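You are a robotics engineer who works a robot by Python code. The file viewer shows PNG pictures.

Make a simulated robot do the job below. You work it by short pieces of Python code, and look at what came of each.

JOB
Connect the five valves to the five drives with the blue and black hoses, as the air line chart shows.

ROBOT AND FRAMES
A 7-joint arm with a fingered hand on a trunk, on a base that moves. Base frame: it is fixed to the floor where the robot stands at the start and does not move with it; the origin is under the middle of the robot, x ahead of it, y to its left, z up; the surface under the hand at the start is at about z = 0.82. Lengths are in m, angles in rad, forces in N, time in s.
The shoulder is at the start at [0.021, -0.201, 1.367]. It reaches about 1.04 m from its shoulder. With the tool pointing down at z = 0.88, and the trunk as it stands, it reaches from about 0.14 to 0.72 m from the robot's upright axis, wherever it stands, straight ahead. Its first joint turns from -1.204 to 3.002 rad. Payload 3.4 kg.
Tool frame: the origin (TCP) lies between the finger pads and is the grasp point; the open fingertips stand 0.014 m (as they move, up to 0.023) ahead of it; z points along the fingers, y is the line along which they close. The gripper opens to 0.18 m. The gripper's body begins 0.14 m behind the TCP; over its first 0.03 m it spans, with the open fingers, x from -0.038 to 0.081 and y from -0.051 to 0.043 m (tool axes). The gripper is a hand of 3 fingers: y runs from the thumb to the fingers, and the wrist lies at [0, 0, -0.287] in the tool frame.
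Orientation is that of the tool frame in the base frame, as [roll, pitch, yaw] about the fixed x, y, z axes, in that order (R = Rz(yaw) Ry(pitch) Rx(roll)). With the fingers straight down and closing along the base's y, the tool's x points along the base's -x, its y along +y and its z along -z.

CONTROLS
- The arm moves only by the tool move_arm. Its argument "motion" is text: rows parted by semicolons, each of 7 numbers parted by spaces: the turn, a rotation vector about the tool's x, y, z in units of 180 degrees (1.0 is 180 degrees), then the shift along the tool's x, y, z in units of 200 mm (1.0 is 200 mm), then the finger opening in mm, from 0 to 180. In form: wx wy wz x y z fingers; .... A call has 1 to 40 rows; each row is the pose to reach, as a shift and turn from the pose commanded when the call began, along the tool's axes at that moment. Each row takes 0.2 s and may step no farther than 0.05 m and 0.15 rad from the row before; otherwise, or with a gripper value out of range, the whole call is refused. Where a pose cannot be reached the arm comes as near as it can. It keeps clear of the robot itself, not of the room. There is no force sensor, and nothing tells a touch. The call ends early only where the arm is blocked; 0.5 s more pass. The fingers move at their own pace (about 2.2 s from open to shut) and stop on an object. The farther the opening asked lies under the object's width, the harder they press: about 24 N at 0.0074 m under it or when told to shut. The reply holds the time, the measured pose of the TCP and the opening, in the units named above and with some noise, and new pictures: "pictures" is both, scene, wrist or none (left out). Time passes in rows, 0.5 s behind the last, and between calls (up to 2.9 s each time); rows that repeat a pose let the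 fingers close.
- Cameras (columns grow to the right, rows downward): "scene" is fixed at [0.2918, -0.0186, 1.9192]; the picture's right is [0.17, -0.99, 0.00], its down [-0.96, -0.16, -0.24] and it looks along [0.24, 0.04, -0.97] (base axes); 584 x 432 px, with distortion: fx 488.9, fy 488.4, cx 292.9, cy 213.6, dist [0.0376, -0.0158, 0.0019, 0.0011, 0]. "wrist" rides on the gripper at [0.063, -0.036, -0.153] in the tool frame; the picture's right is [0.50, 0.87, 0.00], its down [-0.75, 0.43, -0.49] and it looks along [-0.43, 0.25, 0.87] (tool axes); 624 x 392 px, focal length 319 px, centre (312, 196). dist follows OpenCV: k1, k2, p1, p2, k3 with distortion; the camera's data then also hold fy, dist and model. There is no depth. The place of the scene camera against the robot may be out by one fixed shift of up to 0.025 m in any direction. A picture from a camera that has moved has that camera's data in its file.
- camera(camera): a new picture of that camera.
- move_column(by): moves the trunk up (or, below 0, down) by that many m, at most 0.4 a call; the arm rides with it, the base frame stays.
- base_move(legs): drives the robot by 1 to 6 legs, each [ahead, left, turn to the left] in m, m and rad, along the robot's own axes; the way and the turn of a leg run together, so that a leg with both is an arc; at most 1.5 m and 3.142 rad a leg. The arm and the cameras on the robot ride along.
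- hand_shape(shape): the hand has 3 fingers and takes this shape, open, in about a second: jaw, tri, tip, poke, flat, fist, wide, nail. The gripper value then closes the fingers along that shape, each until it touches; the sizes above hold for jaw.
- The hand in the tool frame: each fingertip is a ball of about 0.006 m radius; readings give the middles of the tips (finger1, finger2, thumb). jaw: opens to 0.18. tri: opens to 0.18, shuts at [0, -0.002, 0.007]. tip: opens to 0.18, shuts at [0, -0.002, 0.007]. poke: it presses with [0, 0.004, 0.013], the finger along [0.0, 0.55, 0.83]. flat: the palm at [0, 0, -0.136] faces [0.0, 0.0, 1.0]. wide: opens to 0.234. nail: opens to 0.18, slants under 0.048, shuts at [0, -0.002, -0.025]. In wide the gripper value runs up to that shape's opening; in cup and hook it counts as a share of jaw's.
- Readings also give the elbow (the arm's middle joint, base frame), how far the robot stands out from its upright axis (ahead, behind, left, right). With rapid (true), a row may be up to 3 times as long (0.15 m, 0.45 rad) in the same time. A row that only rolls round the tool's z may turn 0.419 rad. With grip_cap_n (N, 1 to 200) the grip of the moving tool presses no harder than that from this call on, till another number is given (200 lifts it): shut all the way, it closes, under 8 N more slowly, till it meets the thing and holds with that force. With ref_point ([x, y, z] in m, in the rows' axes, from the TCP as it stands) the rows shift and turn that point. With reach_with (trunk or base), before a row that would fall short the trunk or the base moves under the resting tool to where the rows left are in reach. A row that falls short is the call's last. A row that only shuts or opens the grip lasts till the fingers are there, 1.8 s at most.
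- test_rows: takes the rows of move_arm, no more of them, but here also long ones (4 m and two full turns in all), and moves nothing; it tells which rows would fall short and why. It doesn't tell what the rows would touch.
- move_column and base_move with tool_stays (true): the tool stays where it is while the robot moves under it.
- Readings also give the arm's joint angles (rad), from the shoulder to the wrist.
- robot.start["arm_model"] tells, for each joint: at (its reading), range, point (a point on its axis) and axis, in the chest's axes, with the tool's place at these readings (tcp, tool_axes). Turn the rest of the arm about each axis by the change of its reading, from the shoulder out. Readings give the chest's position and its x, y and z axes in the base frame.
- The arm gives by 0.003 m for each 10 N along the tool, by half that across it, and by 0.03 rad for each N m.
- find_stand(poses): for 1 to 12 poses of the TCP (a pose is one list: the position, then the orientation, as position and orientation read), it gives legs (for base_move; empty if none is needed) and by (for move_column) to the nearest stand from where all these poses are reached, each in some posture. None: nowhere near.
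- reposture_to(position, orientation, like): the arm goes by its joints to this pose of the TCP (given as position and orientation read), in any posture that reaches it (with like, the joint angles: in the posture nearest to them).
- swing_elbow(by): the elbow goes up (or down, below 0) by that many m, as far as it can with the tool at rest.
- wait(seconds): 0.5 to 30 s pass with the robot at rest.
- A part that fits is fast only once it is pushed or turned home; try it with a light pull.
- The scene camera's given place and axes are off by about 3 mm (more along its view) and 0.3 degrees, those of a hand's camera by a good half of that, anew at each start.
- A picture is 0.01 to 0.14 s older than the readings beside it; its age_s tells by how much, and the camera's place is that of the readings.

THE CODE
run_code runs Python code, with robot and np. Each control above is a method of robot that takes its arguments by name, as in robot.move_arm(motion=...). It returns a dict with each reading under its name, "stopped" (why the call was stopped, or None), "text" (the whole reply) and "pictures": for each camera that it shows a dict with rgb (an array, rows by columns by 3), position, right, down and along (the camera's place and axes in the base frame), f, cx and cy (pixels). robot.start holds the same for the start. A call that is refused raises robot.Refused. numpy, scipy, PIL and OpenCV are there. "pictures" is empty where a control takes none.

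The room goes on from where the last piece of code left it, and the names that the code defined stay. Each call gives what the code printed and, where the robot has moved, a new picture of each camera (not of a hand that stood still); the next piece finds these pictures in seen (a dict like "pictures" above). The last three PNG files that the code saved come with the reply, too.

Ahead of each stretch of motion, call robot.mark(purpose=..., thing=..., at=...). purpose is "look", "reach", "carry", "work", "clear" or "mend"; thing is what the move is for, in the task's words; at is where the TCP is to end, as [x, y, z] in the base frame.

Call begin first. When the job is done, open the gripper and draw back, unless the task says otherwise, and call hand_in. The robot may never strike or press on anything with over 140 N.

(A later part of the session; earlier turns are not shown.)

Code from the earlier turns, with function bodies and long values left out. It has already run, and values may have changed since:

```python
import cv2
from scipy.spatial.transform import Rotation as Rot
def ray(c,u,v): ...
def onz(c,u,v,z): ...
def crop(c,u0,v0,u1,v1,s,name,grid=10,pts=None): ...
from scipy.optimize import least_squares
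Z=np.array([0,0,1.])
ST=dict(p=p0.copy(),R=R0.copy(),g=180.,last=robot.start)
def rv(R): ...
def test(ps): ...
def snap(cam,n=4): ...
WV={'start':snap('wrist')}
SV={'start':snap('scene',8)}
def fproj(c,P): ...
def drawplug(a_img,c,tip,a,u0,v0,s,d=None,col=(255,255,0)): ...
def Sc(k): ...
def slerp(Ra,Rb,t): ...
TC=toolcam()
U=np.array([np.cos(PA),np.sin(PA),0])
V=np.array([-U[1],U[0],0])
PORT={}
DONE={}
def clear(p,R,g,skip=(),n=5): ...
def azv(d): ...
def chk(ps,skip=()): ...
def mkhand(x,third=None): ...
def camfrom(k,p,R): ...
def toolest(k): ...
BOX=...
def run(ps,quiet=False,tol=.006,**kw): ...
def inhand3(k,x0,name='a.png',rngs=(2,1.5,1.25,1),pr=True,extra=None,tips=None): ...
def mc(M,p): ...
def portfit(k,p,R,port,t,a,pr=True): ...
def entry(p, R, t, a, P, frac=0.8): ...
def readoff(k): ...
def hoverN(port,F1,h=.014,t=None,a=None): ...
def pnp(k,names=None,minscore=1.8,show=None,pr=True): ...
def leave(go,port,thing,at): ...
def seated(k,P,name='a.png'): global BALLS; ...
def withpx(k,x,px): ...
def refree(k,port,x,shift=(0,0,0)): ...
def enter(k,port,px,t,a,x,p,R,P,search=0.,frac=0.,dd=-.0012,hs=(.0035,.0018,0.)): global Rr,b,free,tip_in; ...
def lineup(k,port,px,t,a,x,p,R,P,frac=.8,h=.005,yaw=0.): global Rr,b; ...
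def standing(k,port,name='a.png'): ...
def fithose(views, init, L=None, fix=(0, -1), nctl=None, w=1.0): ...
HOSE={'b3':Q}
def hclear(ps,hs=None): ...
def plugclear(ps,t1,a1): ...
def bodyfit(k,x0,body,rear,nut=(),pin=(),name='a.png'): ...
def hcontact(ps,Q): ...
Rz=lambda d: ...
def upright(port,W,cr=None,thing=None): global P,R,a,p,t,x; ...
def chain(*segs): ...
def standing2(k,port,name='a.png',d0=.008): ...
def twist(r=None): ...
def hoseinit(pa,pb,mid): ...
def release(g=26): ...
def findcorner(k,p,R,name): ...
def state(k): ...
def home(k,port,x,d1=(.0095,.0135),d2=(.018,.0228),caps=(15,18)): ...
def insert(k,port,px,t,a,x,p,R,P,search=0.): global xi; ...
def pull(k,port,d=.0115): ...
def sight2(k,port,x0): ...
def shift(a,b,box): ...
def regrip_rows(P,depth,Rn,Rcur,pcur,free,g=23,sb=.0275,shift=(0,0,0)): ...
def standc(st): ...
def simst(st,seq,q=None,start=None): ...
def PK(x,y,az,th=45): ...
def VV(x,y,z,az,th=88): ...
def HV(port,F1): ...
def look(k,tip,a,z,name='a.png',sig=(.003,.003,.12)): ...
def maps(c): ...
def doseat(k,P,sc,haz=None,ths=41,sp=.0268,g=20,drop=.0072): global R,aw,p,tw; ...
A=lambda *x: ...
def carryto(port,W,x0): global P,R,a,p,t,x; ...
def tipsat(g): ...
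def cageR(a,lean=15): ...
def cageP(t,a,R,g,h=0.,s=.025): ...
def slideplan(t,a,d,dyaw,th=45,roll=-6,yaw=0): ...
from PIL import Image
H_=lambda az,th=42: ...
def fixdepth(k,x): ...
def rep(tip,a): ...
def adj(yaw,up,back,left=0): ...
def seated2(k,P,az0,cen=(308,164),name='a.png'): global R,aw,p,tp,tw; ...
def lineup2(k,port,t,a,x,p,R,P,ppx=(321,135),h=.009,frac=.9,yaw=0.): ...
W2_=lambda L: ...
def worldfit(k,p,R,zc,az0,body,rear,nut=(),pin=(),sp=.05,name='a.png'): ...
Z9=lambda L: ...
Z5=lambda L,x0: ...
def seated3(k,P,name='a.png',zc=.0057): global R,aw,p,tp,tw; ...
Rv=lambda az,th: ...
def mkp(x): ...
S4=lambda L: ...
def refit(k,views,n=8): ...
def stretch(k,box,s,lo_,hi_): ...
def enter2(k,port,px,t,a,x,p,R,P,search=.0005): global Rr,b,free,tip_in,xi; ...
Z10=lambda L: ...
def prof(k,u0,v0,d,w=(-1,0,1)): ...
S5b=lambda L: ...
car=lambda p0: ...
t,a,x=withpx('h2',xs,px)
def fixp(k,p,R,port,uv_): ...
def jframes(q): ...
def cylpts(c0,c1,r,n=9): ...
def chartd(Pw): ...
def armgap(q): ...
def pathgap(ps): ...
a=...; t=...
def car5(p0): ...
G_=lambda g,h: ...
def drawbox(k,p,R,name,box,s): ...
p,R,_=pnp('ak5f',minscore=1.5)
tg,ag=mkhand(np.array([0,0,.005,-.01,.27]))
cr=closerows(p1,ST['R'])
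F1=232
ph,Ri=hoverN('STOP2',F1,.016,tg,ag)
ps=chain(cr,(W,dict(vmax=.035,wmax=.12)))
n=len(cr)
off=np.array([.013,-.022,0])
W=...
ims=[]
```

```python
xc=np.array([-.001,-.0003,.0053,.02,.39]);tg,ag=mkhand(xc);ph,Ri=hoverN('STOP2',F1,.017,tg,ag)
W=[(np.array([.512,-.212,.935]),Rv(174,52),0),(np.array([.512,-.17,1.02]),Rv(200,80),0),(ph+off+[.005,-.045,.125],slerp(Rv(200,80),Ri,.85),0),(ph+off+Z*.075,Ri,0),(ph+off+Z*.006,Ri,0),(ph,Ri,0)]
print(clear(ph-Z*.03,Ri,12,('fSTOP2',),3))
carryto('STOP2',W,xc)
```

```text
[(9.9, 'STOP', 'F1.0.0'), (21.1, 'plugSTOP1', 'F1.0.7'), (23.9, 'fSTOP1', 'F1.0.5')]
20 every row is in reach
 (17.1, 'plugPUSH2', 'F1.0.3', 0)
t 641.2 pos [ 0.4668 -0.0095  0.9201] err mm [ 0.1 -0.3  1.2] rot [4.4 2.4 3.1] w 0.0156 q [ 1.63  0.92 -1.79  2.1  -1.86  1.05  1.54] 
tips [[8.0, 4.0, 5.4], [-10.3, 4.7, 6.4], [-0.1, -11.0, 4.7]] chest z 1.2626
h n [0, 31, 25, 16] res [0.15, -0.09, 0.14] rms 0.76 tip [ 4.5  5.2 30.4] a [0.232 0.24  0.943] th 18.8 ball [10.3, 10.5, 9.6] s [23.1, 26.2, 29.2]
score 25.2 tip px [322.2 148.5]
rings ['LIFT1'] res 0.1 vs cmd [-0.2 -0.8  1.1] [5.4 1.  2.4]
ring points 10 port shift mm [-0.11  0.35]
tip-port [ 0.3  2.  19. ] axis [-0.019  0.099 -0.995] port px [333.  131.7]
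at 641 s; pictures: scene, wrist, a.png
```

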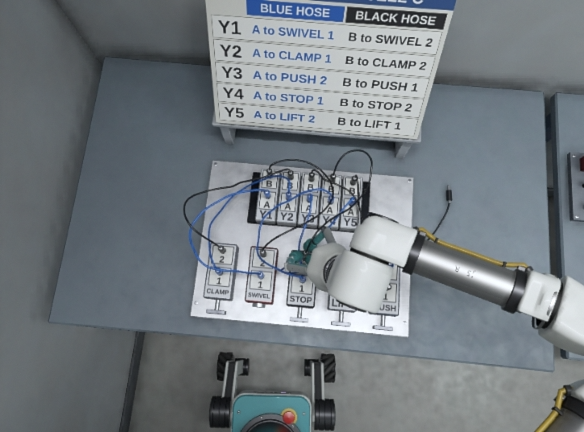

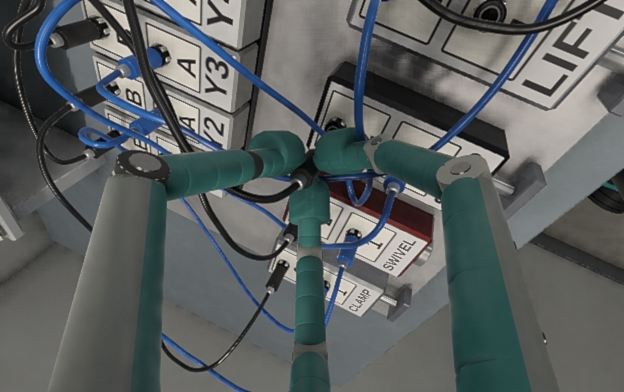

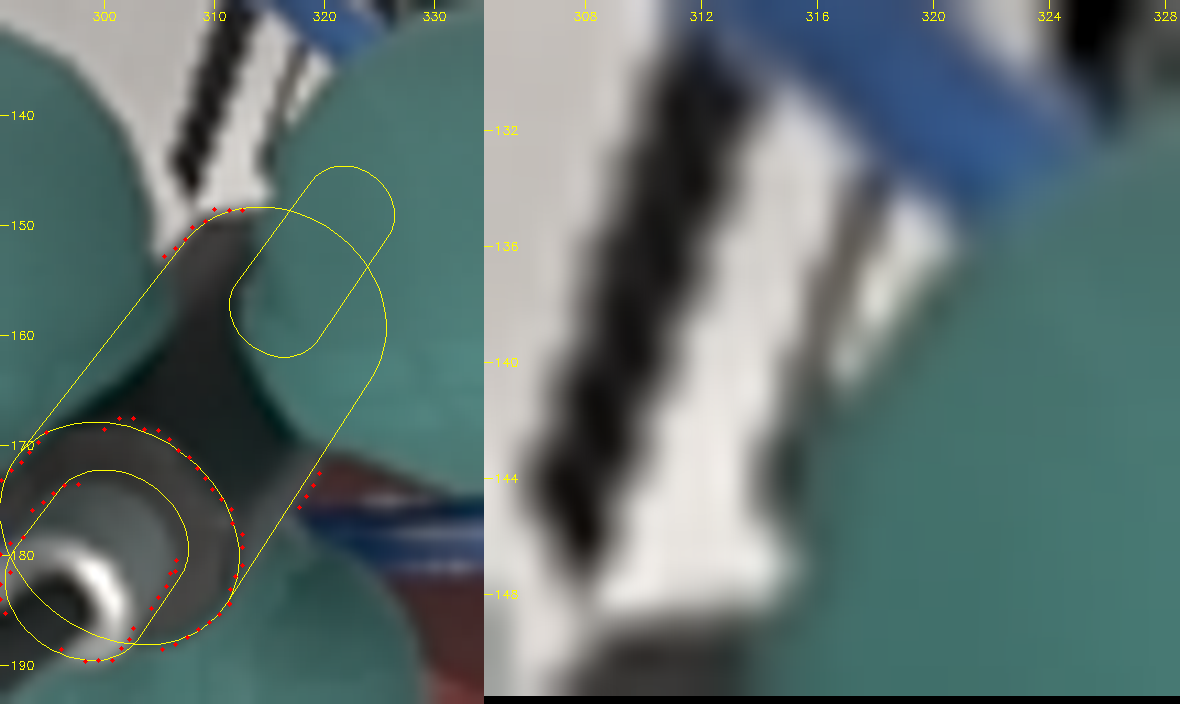

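```python
xs=x.copy();WV['hs2']=WV['h']
box=(220,40,440,230);s=5;im=crop(WV['h']['rgb'],*box,s,None,grid=20);c=camfrom('h',p,R)
for k in('b5','b4','b3'):
    H=HOSE[k];ok=(H-c['position'])@c['along']>.03;u=fproj(c,H[ok])
    for q in u[::2]: cv2.circle(im,tuple(np.round((q-box[:2]+.5)*s).astype(int).tolist()),1,{'b5':(255,0,0),'b4':(255,255,0),'b3':(0,255,0)}[k],-1)
q=fproj(c,PORT['STOP2']+np.array([azv(d)*.006 for d in range(0,360,10)]));cv2.polylines(im,[np.round((q-box[:2]+.5)*s).astype(np.int32)],True,(0,255,255),1)
Image.fromarray(im).save('a.png')
Image.fromarray(crop(SV['s5f']['rgb'],280,225,355,290,13,None,grid=5)).save('b.png')
```

```text
at 641 s; pictures: a.png, b.png
```

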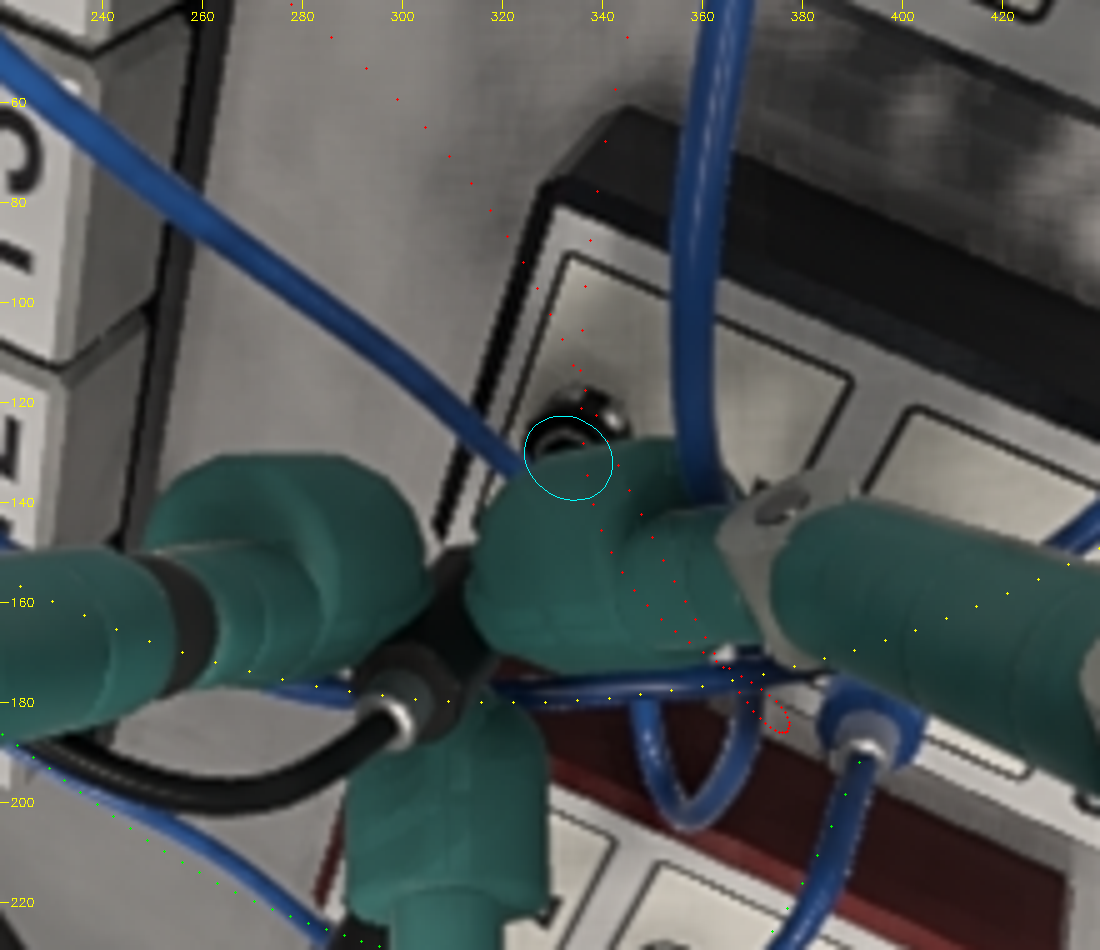

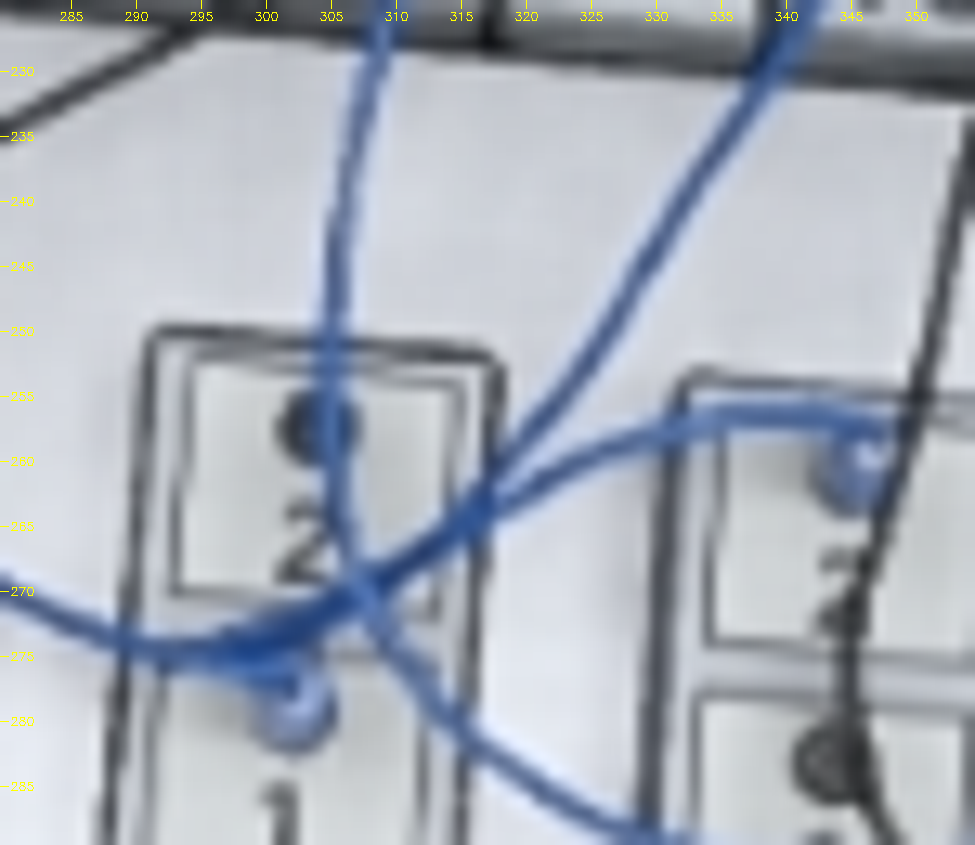

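```python
SV['hs2']=snap('scene',10)
Image.fromarray(np.hstack([crop(SV['s5f']['rgb'],280,185,365,290,8,None,grid=10),crop(SV['hs2']['rgb'],280,185,365,290,8,None,grid=10)])).save('a.png')
Image.fromarray(crop(WV['h']['rgb'],20,0,340,200,4,None,grid=20)).save('b.png')
```

```text
at 641 s; pictures: a.png, b.png
```

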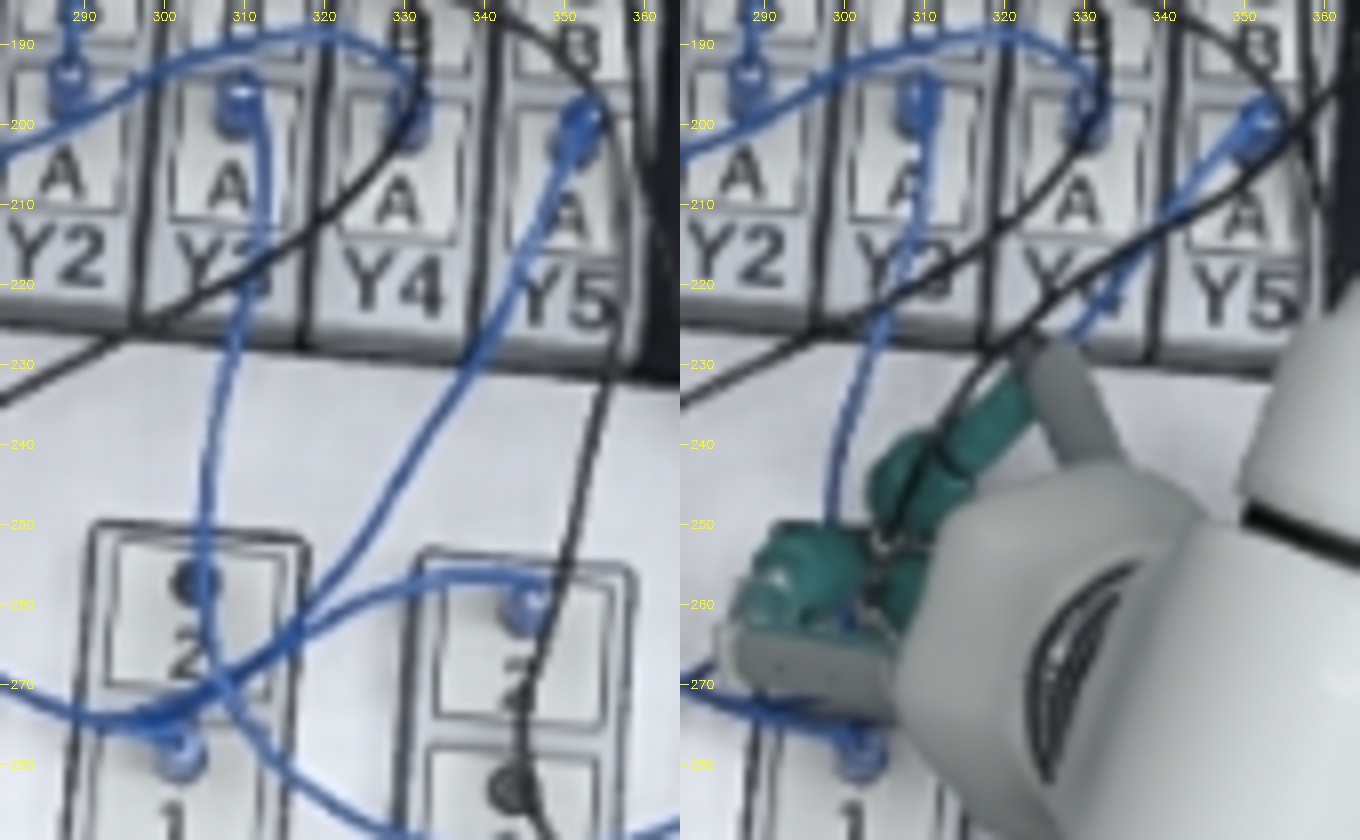

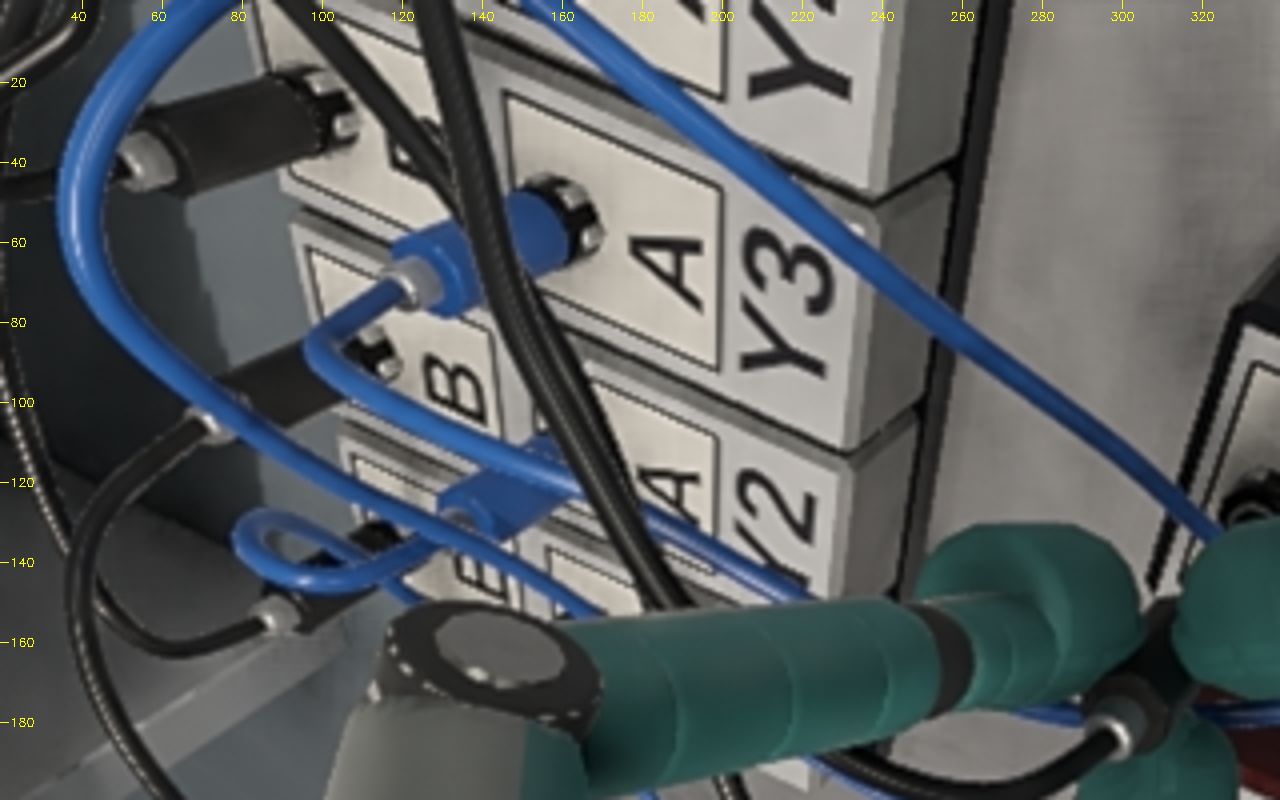

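```python
c=camfrom('h',p,R);f32=WV['h']['f32'];Bl=(f32[...,2]-f32[...,0])/(f32.sum(2)+1)
def prof(u,d):
    n_=np.array([-d[1],d[0]])/np.hypot(*d);s_=np.arange(-9,9.01,.25);v=mc(f32[...,0].astype(float),np.array(u)+np.outer(s_,n_));bgL,bgR=v[:6].mean(),v[-6:].mean();m=v[24:-24].min();j=24+v[24:-24].argmin()
    l=j
    while l>0 and v[l]<(m+bgL)/2: l-=1
    r_=j
    while r_<len(v)-1 and v[r_]<(m+bgR)/2: r_+=1
    return np.array(u)+n_*(s_[l]+s_[r_])/2,s_[r_]-s_[l]-.25
for u in((180,19),(205,41),(225,58),(275,95),(290,107),(303,118),(311,126)):
    q,w=prof(u,(1,.82));o,r_=ray(c,*q);r_=r_/(r_@c['along']);print(q.round(1),w,[np.round((o+r_*319*D/w-PORT['STOP2'])*1e3).tolist() for D in(.004,.0045)])
print('port depth',(PORT['STOP2']-c['position'])@c['along'])
for u in((321,134),):
    for z in(.866,.875,.885,.895): print(z,np.round((onz(c,*u,z)-PORT['STOP2'])*1e3))
cs=Sc('hs2')
for us in((345,205),(340,211),(334,220),(329,226.5)):
    o1,r1=ray(cs,*us);Zs=np.linspace(.88,.98,101);Q=np.array([o1+r1*(z-o1[2])/r1[2] for z in Zs]);u=fproj(c,Q)
    line=np.array([(120,-32),(150,-6),(180,19),(205,41),(225,58),(275,95),(290,107),(303,118),(321,134)]);d=np.abs(u[:,1]-np.interp(u[:,0],line[:,0],line[:,1]));j=d.argmin();print(us,np.round((Q[j]-PORT['STOP2'])*1e3),u[j].round(),d[j].round(1),'width px for 4mm',319*.004/((Q[j]-c['position'])@c['along']))
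```

```text
[179.   20.3] 11.5 [[60.0, -60.0, 77.0], [69.0, -53.0, 64.0]]
[206.4  39.3] 8.75 [[68.0, -41.0, 46.0], [77.0, -32.0, 30.0]]
[226.5  56.2] 6.5 [[79.0, -14.0, 3.0], [90.0, -1.0, -19.0]]
[275.2  94.7] 6.5 [[41.0, -8.0, 7.0], [48.0, 5.0, -14.0]]
[290.8 106. ] 6.25 [[31.0, -3.0, 1.0], [37.0, 11.0, -21.0]]
[304.1 116.6] 5.75 [[23.0, 9.0, -13.0], [28.0, 24.0, -36.0]]
[311.2 125.8] 1.75 [[78.0, 296.0, -440.0], [90.0, 347.0, -518.0]]
port depth 0.20653375070977828
0.866 [ 7.  9. -4.]
0.875 [6. 3. 5.]
0.885 [ 5. -4. 15.]
0.895 [  4. -10.  25.]
(345, 205) [ 97. -64. 110.] [-18. -32.] 0.0 width px for 4mm 14.950874284874894
(340, 211) [ 97. -58.  61.] [124. -29.] 0.2 width px for 4mm 10.283033733789646
(334, 220) [ 77. -49.  56.] [176.  16.] 0.8 width px for 4mm 9.537309149123884
(329, 226.5) [ 63. -41.  50.] [211.  46.] 0.0 width px for 4mm 8.89808796348544
at 641 s; pictures: none, as the robot has not moved
```

```python
WV['h3']=snap('wrist',16);f32=WV['h3']['f32'].astype(float)
lin=(f32/255)**2.2
def prof2(u,d=(1,.82)):
    d=np.array(d)/np.hypot(*d);n_=np.array([-d[1],d[0]]);s_=np.arange(-9,9.01,.2)
    v=np.mean([mc(f32[...,0],np.array(u)+d*e+np.outer(s_,n_)) for e in(-2,-1,0,1,2)],0)
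    g=np.gradient(v);j=len(s_)//2;l=g[:j].argmin();r_=j+g[j:].argmax()
    def sub(k,sg): w=np.maximum(sg*g[max(k-7,0):k+8]-sg*g[k]*.4,0);return w@s_[max(k-7,0):k+8]/w.sum()
    a_,b_=sub(l,-1),sub(r_,1);return np.array(u)+n_*(a_+b_)/2,b_-a_
for u in((165,8),(179,20),(195,32),(206,39.5),(216,48),(245,71),(268,89),(275,94.7),(283,100.5),(291,106),(298,112),(304,117),(308,121),(319,131.5)):
    q,w=prof2(u);o,r_=ray(c,*q);r_=r_/(r_@c['along']);cor=np.hypot(1,((q-[312,196])@[-.63,.77])/319)
    print(q.round(1),round(w,2),np.round((o+r_*319*.004*cor/w-PORT['STOP2'])*1e3).tolist())
Image.fromarray(crop(np.clip((f32/255)**.8*300,0,255).astype(np.uint8),270,90,380,215,8,None,grid=10)).save('a.png')
```

```text
[165.3   7.6] 9.05 [89.0, -46.0, 47.0]
[178.9  20.1] 11.43 [62.0, -59.0, 75.0]
[194.6  32.5] 10.82 [58.0, -54.0, 70.0]
[206.1  39.4] 9.63 [61.0, -47.0, 57.0]
[217.3  46.4] 12.71 [40.0, -63.0, 86.0]
[244.4  71.7] 7.01 [60.0, -17.0, 15.0]
[267.7  89.3] 6.79 [45.0, -12.0, 12.0]
[275.1  94.6] 6.66 [41.0, -9.0, 9.0]
[283.1 100.4] 6.5 [36.0, -6.0, 5.0]
[290.9 106.1] 6.31 [31.0, -2.0, 0.0]
[298.2 111.7] 6.12 [27.0, 2.0, -4.0]
[304.2 116.7] 6.01 [22.0, 5.0, -7.0]
[308.4 120.5] 5.89 [19.0, 8.0, -10.0]
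[319.5 130.8] 5.34 [11.0, 23.0, -28.0]
at 641 s; pictures: a.png
```

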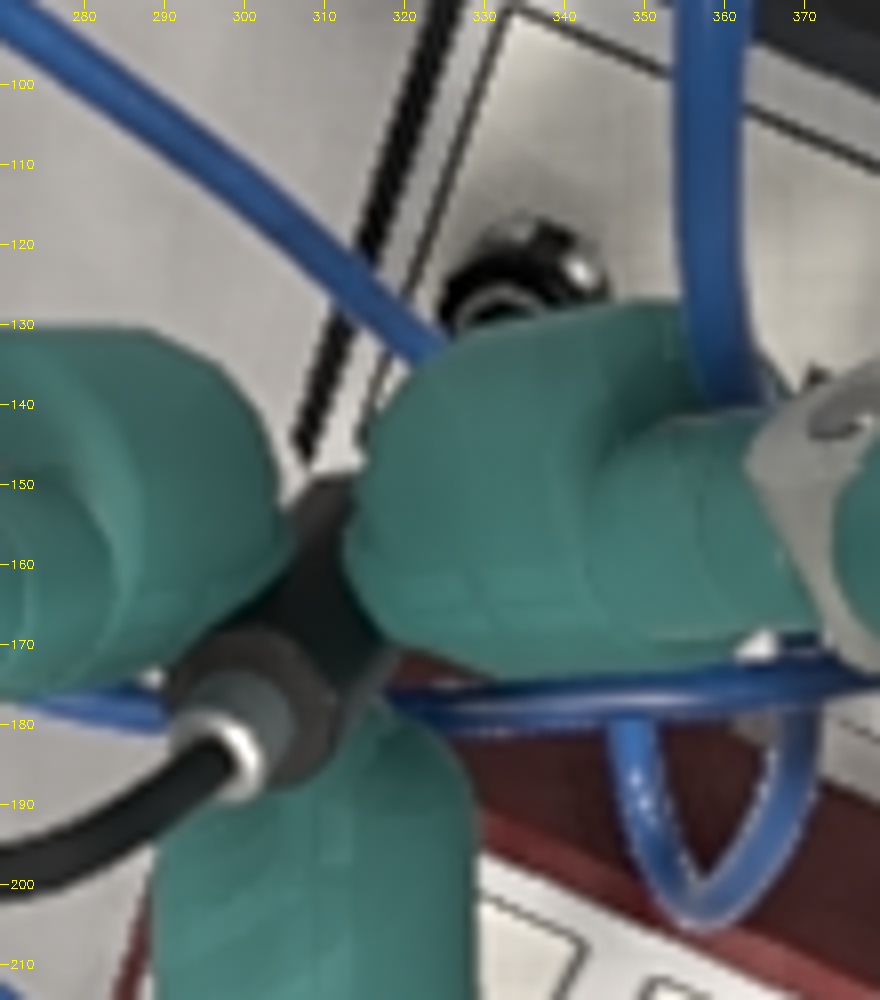

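```python
def calib(k,pts,z,pose=None):
    global f32
    f32=WV[k]['f32'].astype(float);c_=camfrom(k,*(pose or pnp(k,minscore=1.5,pr=False)[:2]))
    for u,d in pts:
        q,w=prof2(u,d);Q=onz(c_,*q,z);dep=(Q-c_['position'])@c_['along'];n_=np.array([-d[1],d[0]])/np.hypot(*d);cor=np.hypot(1,((q-[312,196])@n_)/319)
        print(k,q.round(1),round(w,2),'depth',round(dep,3),'D',round(w*dep/319/cor*1e3,2))
calib('ak5f',[((238,193),(1,.3)),((255,199),(1,.45)),((288,220),(1,.85))],.8302)
calib('k5f',[((190,193),(1,-.22)),((220,187),(1,-.2)),((250,181.5),(1,-.18))],.8225)
calib('h3',[((390.5,203),(-.2,1)),((388.5,212),(-.25,1))],.912,(p,R))
Image.fromarray(crop(WV['g5']['rgb'],200,100,460,300,4,None,grid=20)).save('a.png')
```

```text
ak5f [238.  193.1] 5.65 depth 0.207 D 3.66
ak5f [254.9 199.2] 5.38 depth 0.215 D 3.62
ak5f [287.7 220.3] 5.01 depth 0.233 D 3.64
k5f [189.4 190.2] 5.03 depth 0.168 D 2.64
k5f [219.7 185.7] 2.64 depth 0.176 D 1.45
k5f [249.8 180.4] 2.55 depth 0.185 D 1.47
h3 [388.5 202.6] 5.0 depth 0.174 D 2.65
h3 [385.9 211.4] 5.53 depth 0.178 D 3.01
at 641 s; pictures: a.png
```

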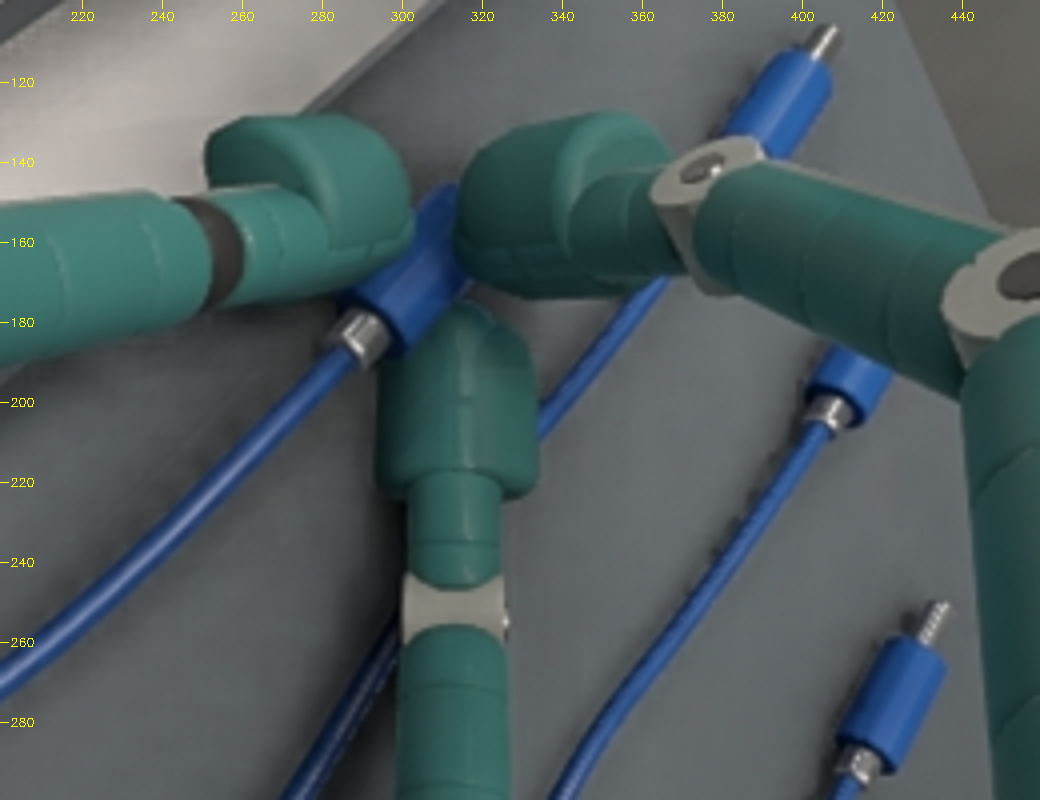

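```python
WV['h']=WV.pop('h');P=PORT['STOP2'].copy()
t,a,x,p,R,P=lineup2('h2','STOP2',t,a,x,p,R,P,ppx=(315,133),h=.013,frac=.9)
Image.fromarray(crop(np.clip((WV['h2']['f32']/255)**.8*300,0,255).astype(np.uint8),270,90,380,215,8,None,grid=10)).save('b.png')
```

```text
tip offset [-9.6 -0.2 13. ]
t 642.8 pos [ 0.4571 -0.0085  0.9152] err mm [0.7 0.6 1.9] rot [-0.9  4.1  1.6] w 0.0156 q [ 1.65  0.84 -1.8   2.12 -1.9   1.15  1.62] 
tips [[6.5, 4.2, 6.3], [-10.3, 4.7, 6.4], [-0.1, -11.0, 4.7]] chest z 1.2626
h2 n [0, 30, 37, 2] res [0.09, -0.02, -0.07] rms 0.54 tip [ 5.3  5.5 31.3] a [0.288 0.24  0.927] th 21.7 ball [9.6, 9.7, 9.9] s [23.2, 27.8, 30.2]
score 23.6 tip px [323.3 147.2]
rings ['STOP2', 'LIFT1'] res 0.1 vs cmd [ 0.7 -0.5  1.5] [0.5 3.4 1. ]
ring points 19 port shift mm [-0.04  0.13]
tip-port [-8.9 -0.8 12.2] axis [-0.014 -0.052 -0.999] port px [316.3 133.6]
at 643 s; pictures: scene, wrist, a.png, b.png
```

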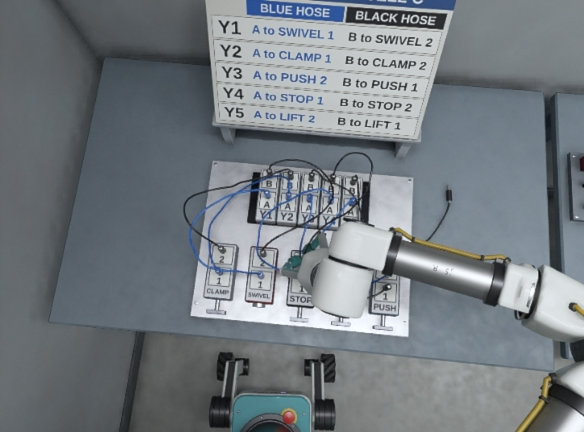

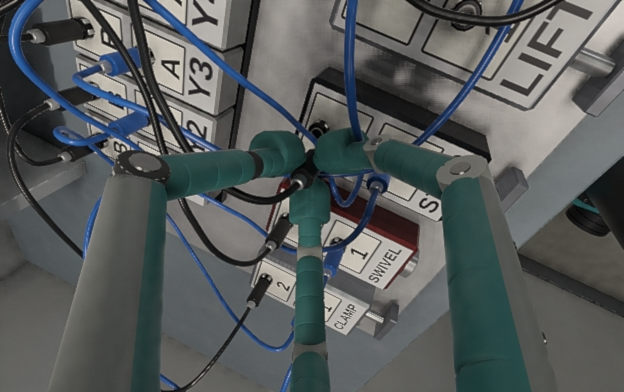

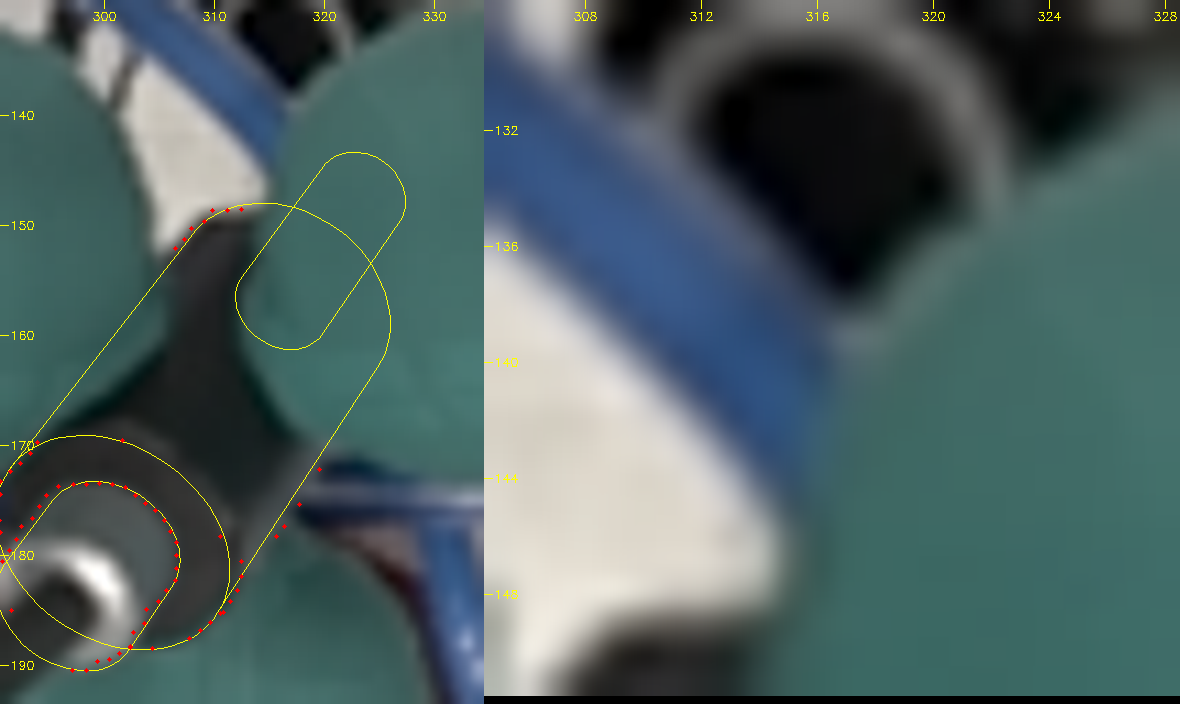

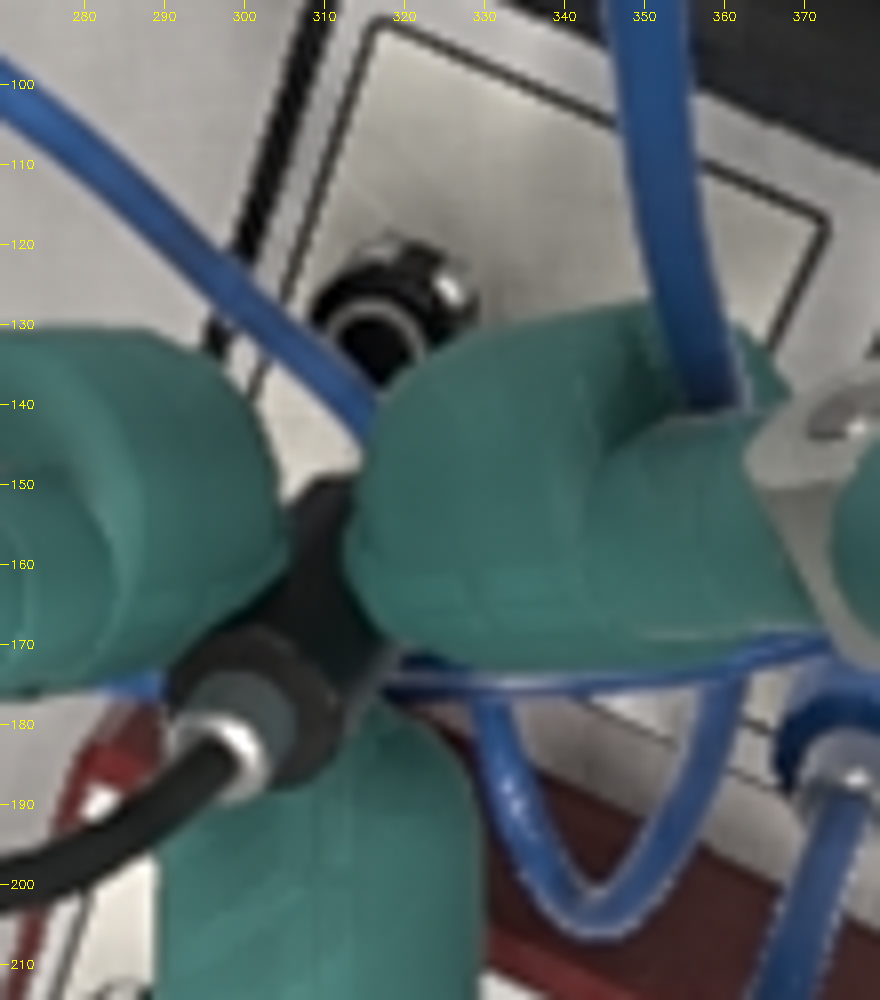

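```python
WV['h2']=snap('wrist',16);p,R,obs=pnp('h2',minscore=1.5);P=portfit('h2',p,R,'STOP2',t,a);c=camfrom('h2',p,R)
f32=WV['h2']['f32'].astype(float)
for u,d in (((262,93),(1,.8)),((272,101),(1,.85)),((281,109),(1,.9)),((289,116.5),(1,.95)),((294,121),(1,1))):
    q,w=prof2(u,d);o,r_=ray(c,*q);r_=r_/(r_@c['along']);cor=np.hypot(1,((q-[312,196])@[-.66,.75])/319);print(q.round(1),round(w,2),np.round((o+r_*319*.00364*cor/w-P)*1e3).tolist())
for z in(2,4,7): print(z,[np.round((onz(c,*u,P[2]+z/1e3)-P)[:2]*1e3,1).tolist() for u in((305,131.7),(314,140.5))])
ims=[];fits=[]
for x0 in (xs,x,(xs+x)/2+[0,0,0,-.03,0]):
    t_,a_,x_,im=inhand3('h2',np.array(x0),name=None,rngs=(1.5,1.25,1));print(np.round(x_,4),fproj(TC,t_)[0].round(1));fits.append(x_)
    im=crop(np.clip((WV['h2']['f32']/255)**.6*330,0,255).astype(np.uint8),286,140,328,196,11,None,grid=10);drawplug(im,TC,t_,a_,286,140,11);ims.append(im)
Image.fromarray(np.hstack(ims)).save('a.png')
```

```text
rings ['STOP2', 'LIFT1'] res 0.1 vs cmd [ 0.7 -0.5  1.5] [0.5 3.4 1. ]
ring points 19 port shift mm [-0.04  0.13]
[261.   94.3] 6.67 [34.0, -19.0, 25.0]
[271.3 101.8] 6.49 [28.0, -15.0, 20.0]
[280.7 109.3] 6.18 [24.0, -10.0, 13.0]
[288.8 116.7] 5.9 [19.0, -4.0, 6.0]
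[293.6 121.4] 5.67 [17.0, 0.0, -1.0]
2 [[6.9, 1.6], [-0.7, 4.1]]
4 [[6.6, 0.4], [-1.0, 3.0]]
7 [[6.1, -1.3], [-1.3, 1.2]]
h2 n [0, 27, 24, 14] res [0.12, -0.08, 0.12] rms 0.57 tip [ 3.8  5.1 31.7] a [0.225 0.229 0.947] th 18.1 ball [9.7, 9.9, 9.8] s [23.7, 27.3, 30.2]
[-0.0023 -0.0011  0.0062  0.0856  0.316 ] [321.3 148.6]
h2 n [0, 31, 31, 11] res [0.11, -0.18, 0.23] rms 0.65 tip [ 3.8  5.  31.6] a [0.228 0.228 0.947] th 18.2 ball [9.7, 9.9, 9.8] s [23.5, 27.2, 30.0]
[-0.0023 -0.0011  0.0061  0.0835  0.318 ] [321.3 148.6]
h2 n [0, 27, 27, 12] res [0.1, -0.09, 0.15] rms 0.58 tip [ 3.7  5.  31.7] a [0.224 0.228 0.948] th 18.0 ball [9.8, 9.9, 9.7] s [23.7, 27.2, 30.1]
[-0.0023 -0.0011  0.0062  0.0858  0.3137] [321.2 148.7]
at 643 s; pictures: a.png
```

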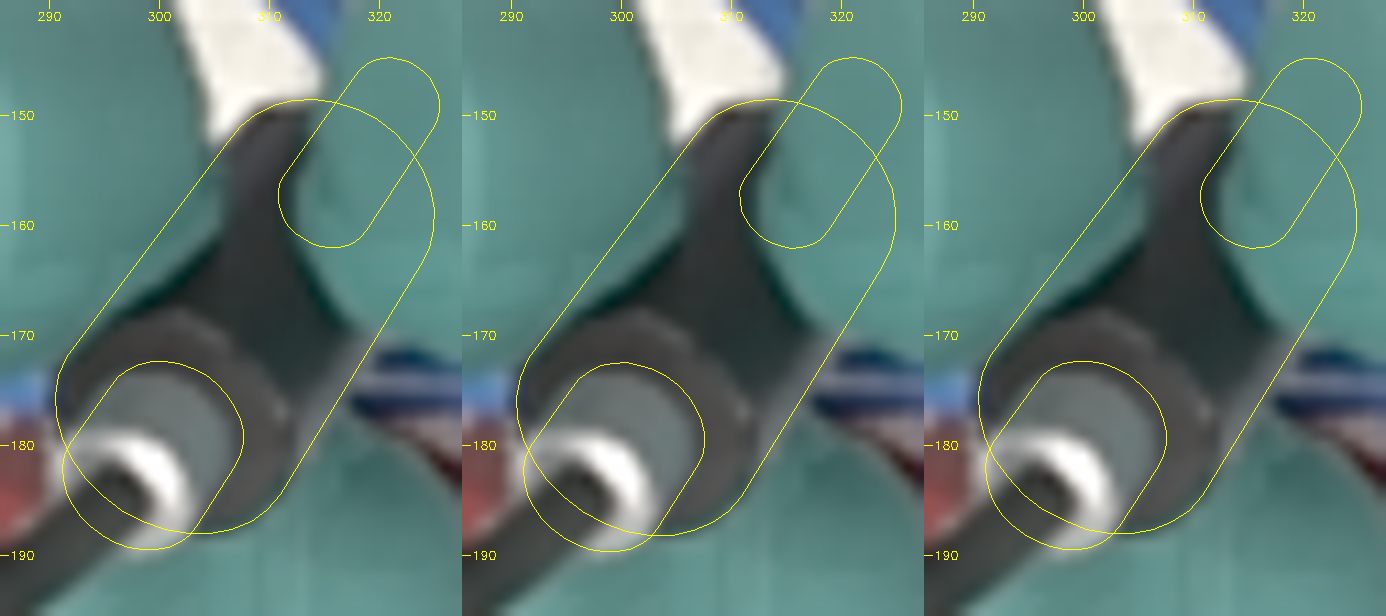

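```python
x=fits[0];t,a=mkhand(x);xs=x.copy();print('axis',np.round(R@a,3),'tip-port',np.round((p+R@t-P)*1e3,1))
b,Rr,los=entry(p,R,t,a,P,frac=.9);e=azv(72)
ps=[(b+np.array([-.005,-.003,.006]),Rr,0),(b-e*.003+Z*.0017,Rr,0),(b+e*.001+Z*.0012,Rr,0),(b+e*.0055+Z*.0012,Rr,0)]
print(test(ps)[:30]);robot.mark(purpose='work',thing='nudge the blue hose off STOP 2',at=ps[-1][0].tolist())
r=run(ps);WV['h4']=snap('wrist',12);p4,R4,obs=pnp('h4',minscore=1.5);t4,a4,x4,_=inhand3('h4',x,name=None,rngs=(1.5,1.25,1));print('tip-port',np.round((p4+R4@t4-P)*1e3,1),'axis',np.round(R4@a4,3))
im=crop(np.clip((WV['h4']['f32']/255)**.8*300,0,255).astype(np.uint8),270,90,380,215,8,None,grid=10);c=camfrom('h4',p4,R4)
q=fproj(c,P+np.array([azv(d)*.006 for d in range(0,360,10)]));cv2.polylines(im,[np.round((q-[270,90]+.5)*8).astype(np.int32)],True,(0,255,255),1);drawplug(im,TC,t4,a4,270,90,8);Image.fromarray(im).save('a.png')
```

```text
axis [ 0.008  0.01  -1.   ] tip-port [-8.2  0.7 12.3]
every row is in reach
fingerti
t 643.9 pos [ 0.468  -0.0032  0.9026] err mm [1.5 1.1 0.4] rot [ 2.3 -2.6  1.5] w 0.0156 q [ 1.62  0.81 -1.8   2.07 -1.92  1.14  1.61] 
tips [[6.5, 4.2, 6.3], [-10.3, 4.7, 6.4], [0.6, -10.3, 4.8]] chest z 1.2626
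rings [] res None vs cmd [0.6 1.4 0.4] [ 1.9 -2.8  1.4]
h4 n [0, 26, 31, 11] res [0.13, -0.08, 0.28] rms 0.68 tip [ 4.1  5.3 31.7] a [0.239 0.231 0.943] th 18.9 ball [9.7, 9.8, 9.5] s [23.6, 27.4, 29.8]
tip-port [1.5 6.8 0.1] axis [ 0.002 -0.011 -1.   ]
at 644 s; pictures: scene, wrist, a.png
```

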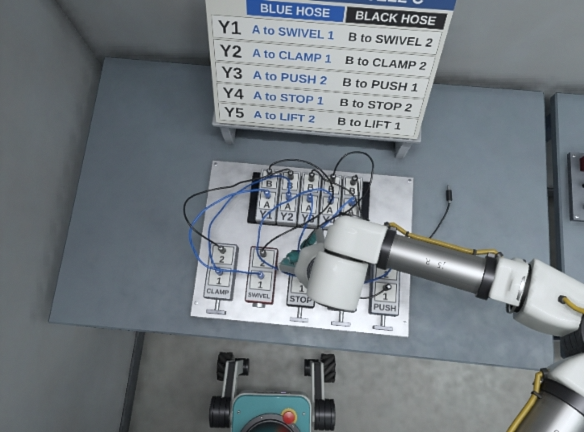

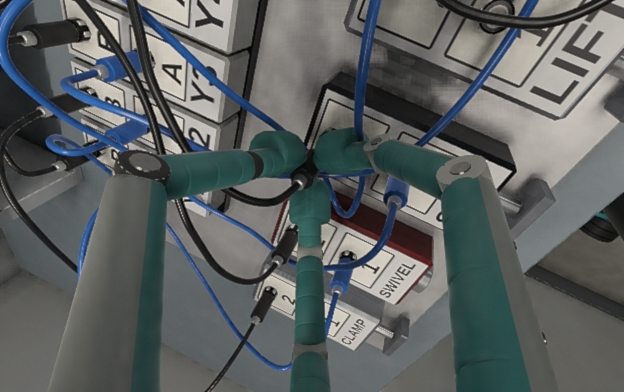

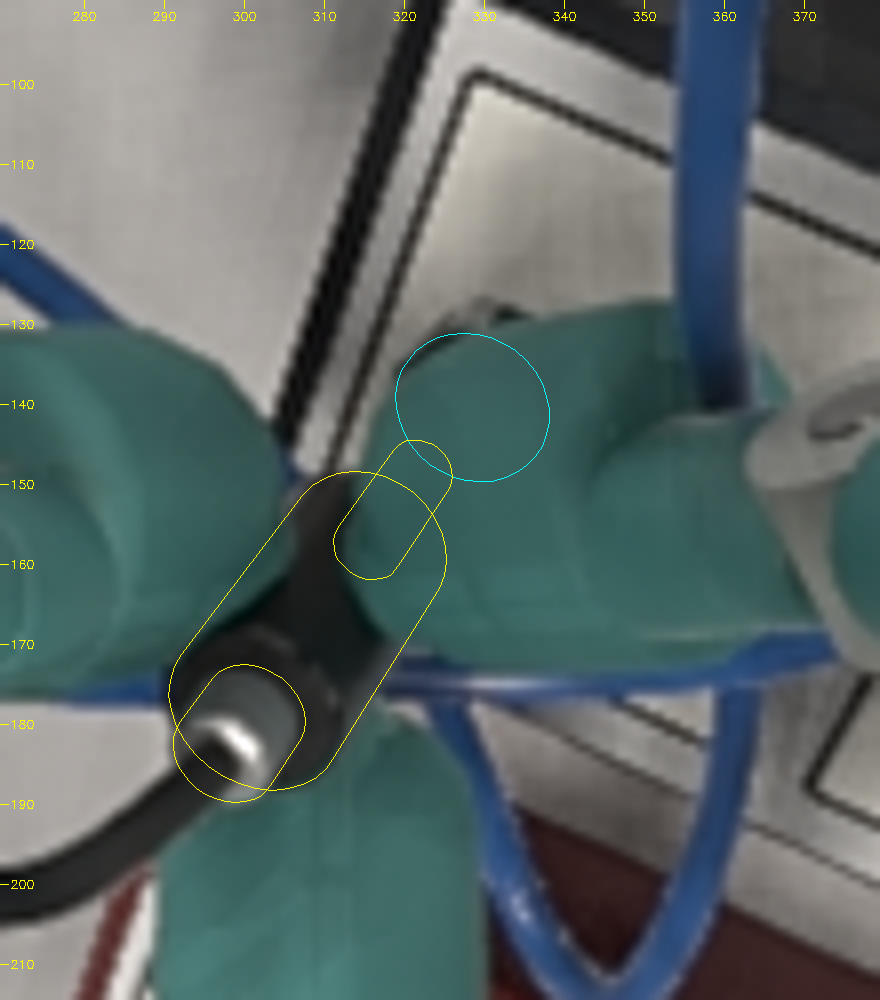

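```python
from scipy.ndimage import gaussian_filter,binary_dilation
def usable(f):
    s=f.sum(2)+1;m=((f[...,2]-f[...,0])/s>.07)|((f[...,1]-f[...,0])/s>.06);return ~binary_dilation(m,iterations=3)
def hp(f):
    g=np.log(f.mean(2)+12);return gaussian_filter(g,.9)-gaussian_filter(g,3.5)
def mkref(k,p,R,names,z=.862):
    c=camfrom(k,p,R);f=WV[k]['f32'].astype(float);G=hp(f);ok=usable(f);pts=[]
    for n in names:
        b_=BOX[n];uu,vv=np.meshgrid(np.arange(b_[0]+.002,b_[1]-.001,.0006),np.arange(b_[2]+.002,b_[3]-.002,.0006));pts.append(np.outer(uu.ravel(),U)+np.outer(vv.ravel(),V)+Z*z)
    Q=np.vstack(pts);u=fproj(c,Q);m=(u[:,0]>5)&(u[:,0]<618)&(u[:,1]>5)&(u[:,1]<386);Q,u=Q[m],u[m];m=ok[u[:,1].round().astype(int),u[:,0].round().astype(int)]
    for n,Pp in PORT.items():
        for h in np.arange(-.008,.04 if n in DONE else .001,.004): m&=np.linalg.norm(u-fproj(c,Pp+Z*h)[0],axis=1)>14
    Q,u=Q[m],u[m];gy,gx=np.gradient(G);gm=mc(np.hypot(gx,gy),u);m=gm>np.percentile(gm,55);return Q[m],mc(G,u[m])
def track(k,ref,pr=True,d0=None):
    Q,g0=ref;w=WV[k];f=w['f32'].astype(float);G=hp(f);ok=usable(f);p0_=w['cmd'][0]+readoff(k);R0_=toolest(k)[1]
    pose=lambda x:(p0_+x[:3],Rot.from_rotvec(x[3:]).as_matrix()@R0_)
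    u=fproj(camfrom(k,p0_,R0_),Q);m=(u[:,0]>8)&(u[:,0]<615)&(u[:,1]>8)&(u[:,1]<383);m[m]=ok[u[m,1].round().astype(int),u[m,0].round().astype(int)];Q,g0=Q[m],g0[m]
    fn=lambda x:np.r_[(mc(G,fproj(camfrom(k,*pose(x)),Q))-g0)/.06*.3,x[:3]/.001,x[3:]/.003]
    s=min((least_squares(fn,np.r_[dx,dy,0,0,0,0],x_scale=.001,loss='soft_l1',f_scale=.4,diff_step=None) for dx,dy in((0,0),(.001,.001),(-.001,.001),(.001,-.001),(-.001,-.001))),key=lambda s:s.cost)
    p_,R_=pose(s.x)
    if pr: print(k,'pts',len(Q),'corr',np.corrcoef(mc(G,fproj(camfrom(k,p_,R_),Q)),g0)[0,1].round(2),'vs cmd',np.round((p_-w['cmd'][0])*1e3,1),np.round(rv(R_@w['cmd'][1].T)*1e3,1))
    return p_,R_
WV['h2s']=WV['h2'];pref,Rref=p.copy(),R.copy();REF=mkref('h2s',p,R,('STOP','LIFT'));print(len(REF[0]))
for k in('h2s','h3','h4'):
    p_,R_=track(k,REF);print('   port px',fproj(camfrom(k,p_,R_),P)[0].round(1),'tip-port',np.round((p_+R_@t-P)*1e3,1))
```

```text
6376
h2s pts 5772 corr 1.0 vs cmd [ 0.7 -0.5  1.5] [0.5 3.4 1. ]
   port px [316.3 133.6] tip-port [-8.2  0.7 12.3]
h3 pts 4760 corr 0.85 vs cmd [-0.  -0.8  0.7] [4.5 3.6 2.9]
   port px [332.8 131.8] tip-port [ 0.8  3.2 17.7]
h4 pts 4744 corr 0.84 vs cmd [ 1.   0.1 -0.2] [1.3 0.7 1.5]
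   port px [327.7 142.9] tip-port [ 2.   5.8 -0.4]
at 644 s; pictures: none, as the robot has not moved
```

```python
p,R=track('h4',REF,pr=False);x=(xs+x4)/2;t,a=mkhand(x)
b,Rr,los=entry(p,R,t,a,P,frac=0);q=b+Z*.0028
ps=[(ST['p']+(q-ST['p'])*[.35,.35,1],Rr,0),(q,Rr,0)];robot.mark(purpose='work',thing='push the black plug into STOP 2',at=(b-Z*.016).tolist())
r=run(ps)
def view(k,port,x0,ref):
    WV[k]=snap('wrist',12);p4,R4=track(k,ref);t4,a4,x4,_=inhand3(k,x0,name=None,rngs=(1.5,1.25,1));P=PORT[port];c=camfrom(k,p4,R4);print('tip-port',np.round((p4+R4@t4-P)*1e3,1),'axis',np.round(R4@a4,3),'port px',fproj(c,P)[0].round(1),'tip px',fproj(TC,t4)[0].round(1))
    im=crop(np.clip((WV[k]['f32']/255)**.8*300,0,255).astype(np.uint8),270,105,360,200,9,None,grid=10)
    for rr in(.0027,.006):
        q=fproj(c,P+np.array([azv(d)*rr for d in range(0,360,10)]));cv2.polylines(im,[np.round((q-[270,105]+.5)*9).astype(np.int32)],True,(0,255,255),1)
    drawplug(im,TC,t4,a4,270,105,9);Image.fromarray(im).save('a.png');return t4,a4,x4,p4,R4
t5_,a5_,x5_,p,R=view('h5','STOP2',x,REF)
```

```text
t 644.7 pos [ 0.4661 -0.0089  0.9064] err mm [1.5 1.1 0.9] rot [ 2.2 -4.6  1.1] w 0.0156 q [ 1.63  0.83 -1.8   2.08 -1.91  1.15  1.6 ] 
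tips [[6.5, 4.2, 6.3], [-10.3, 4.7, 6.4], [0.6, -10.3, 4.8]] chest z 1.2626
h5 pts 5191 corr 0.8 vs cmd [1.5 0.7 0.5] [ 1.5 -2.   2.1]
h5 n [0, 27, 26, 14] res [0.12, 0.08, 0.14] rms 0.56 tip [ 4.   5.5 31.8] a [0.234 0.235 0.943] th 18.7 ball [9.6, 9.7, 9.5] s [23.8, 27.5, 30.0]
tip-port [0.3 0.8 3.3] axis [-0.002 -0.006 -1.   ] port px [324.5 145.6] tip px [322.1 148.6]
at 645 s; pictures: scene, wrist, a.png
```

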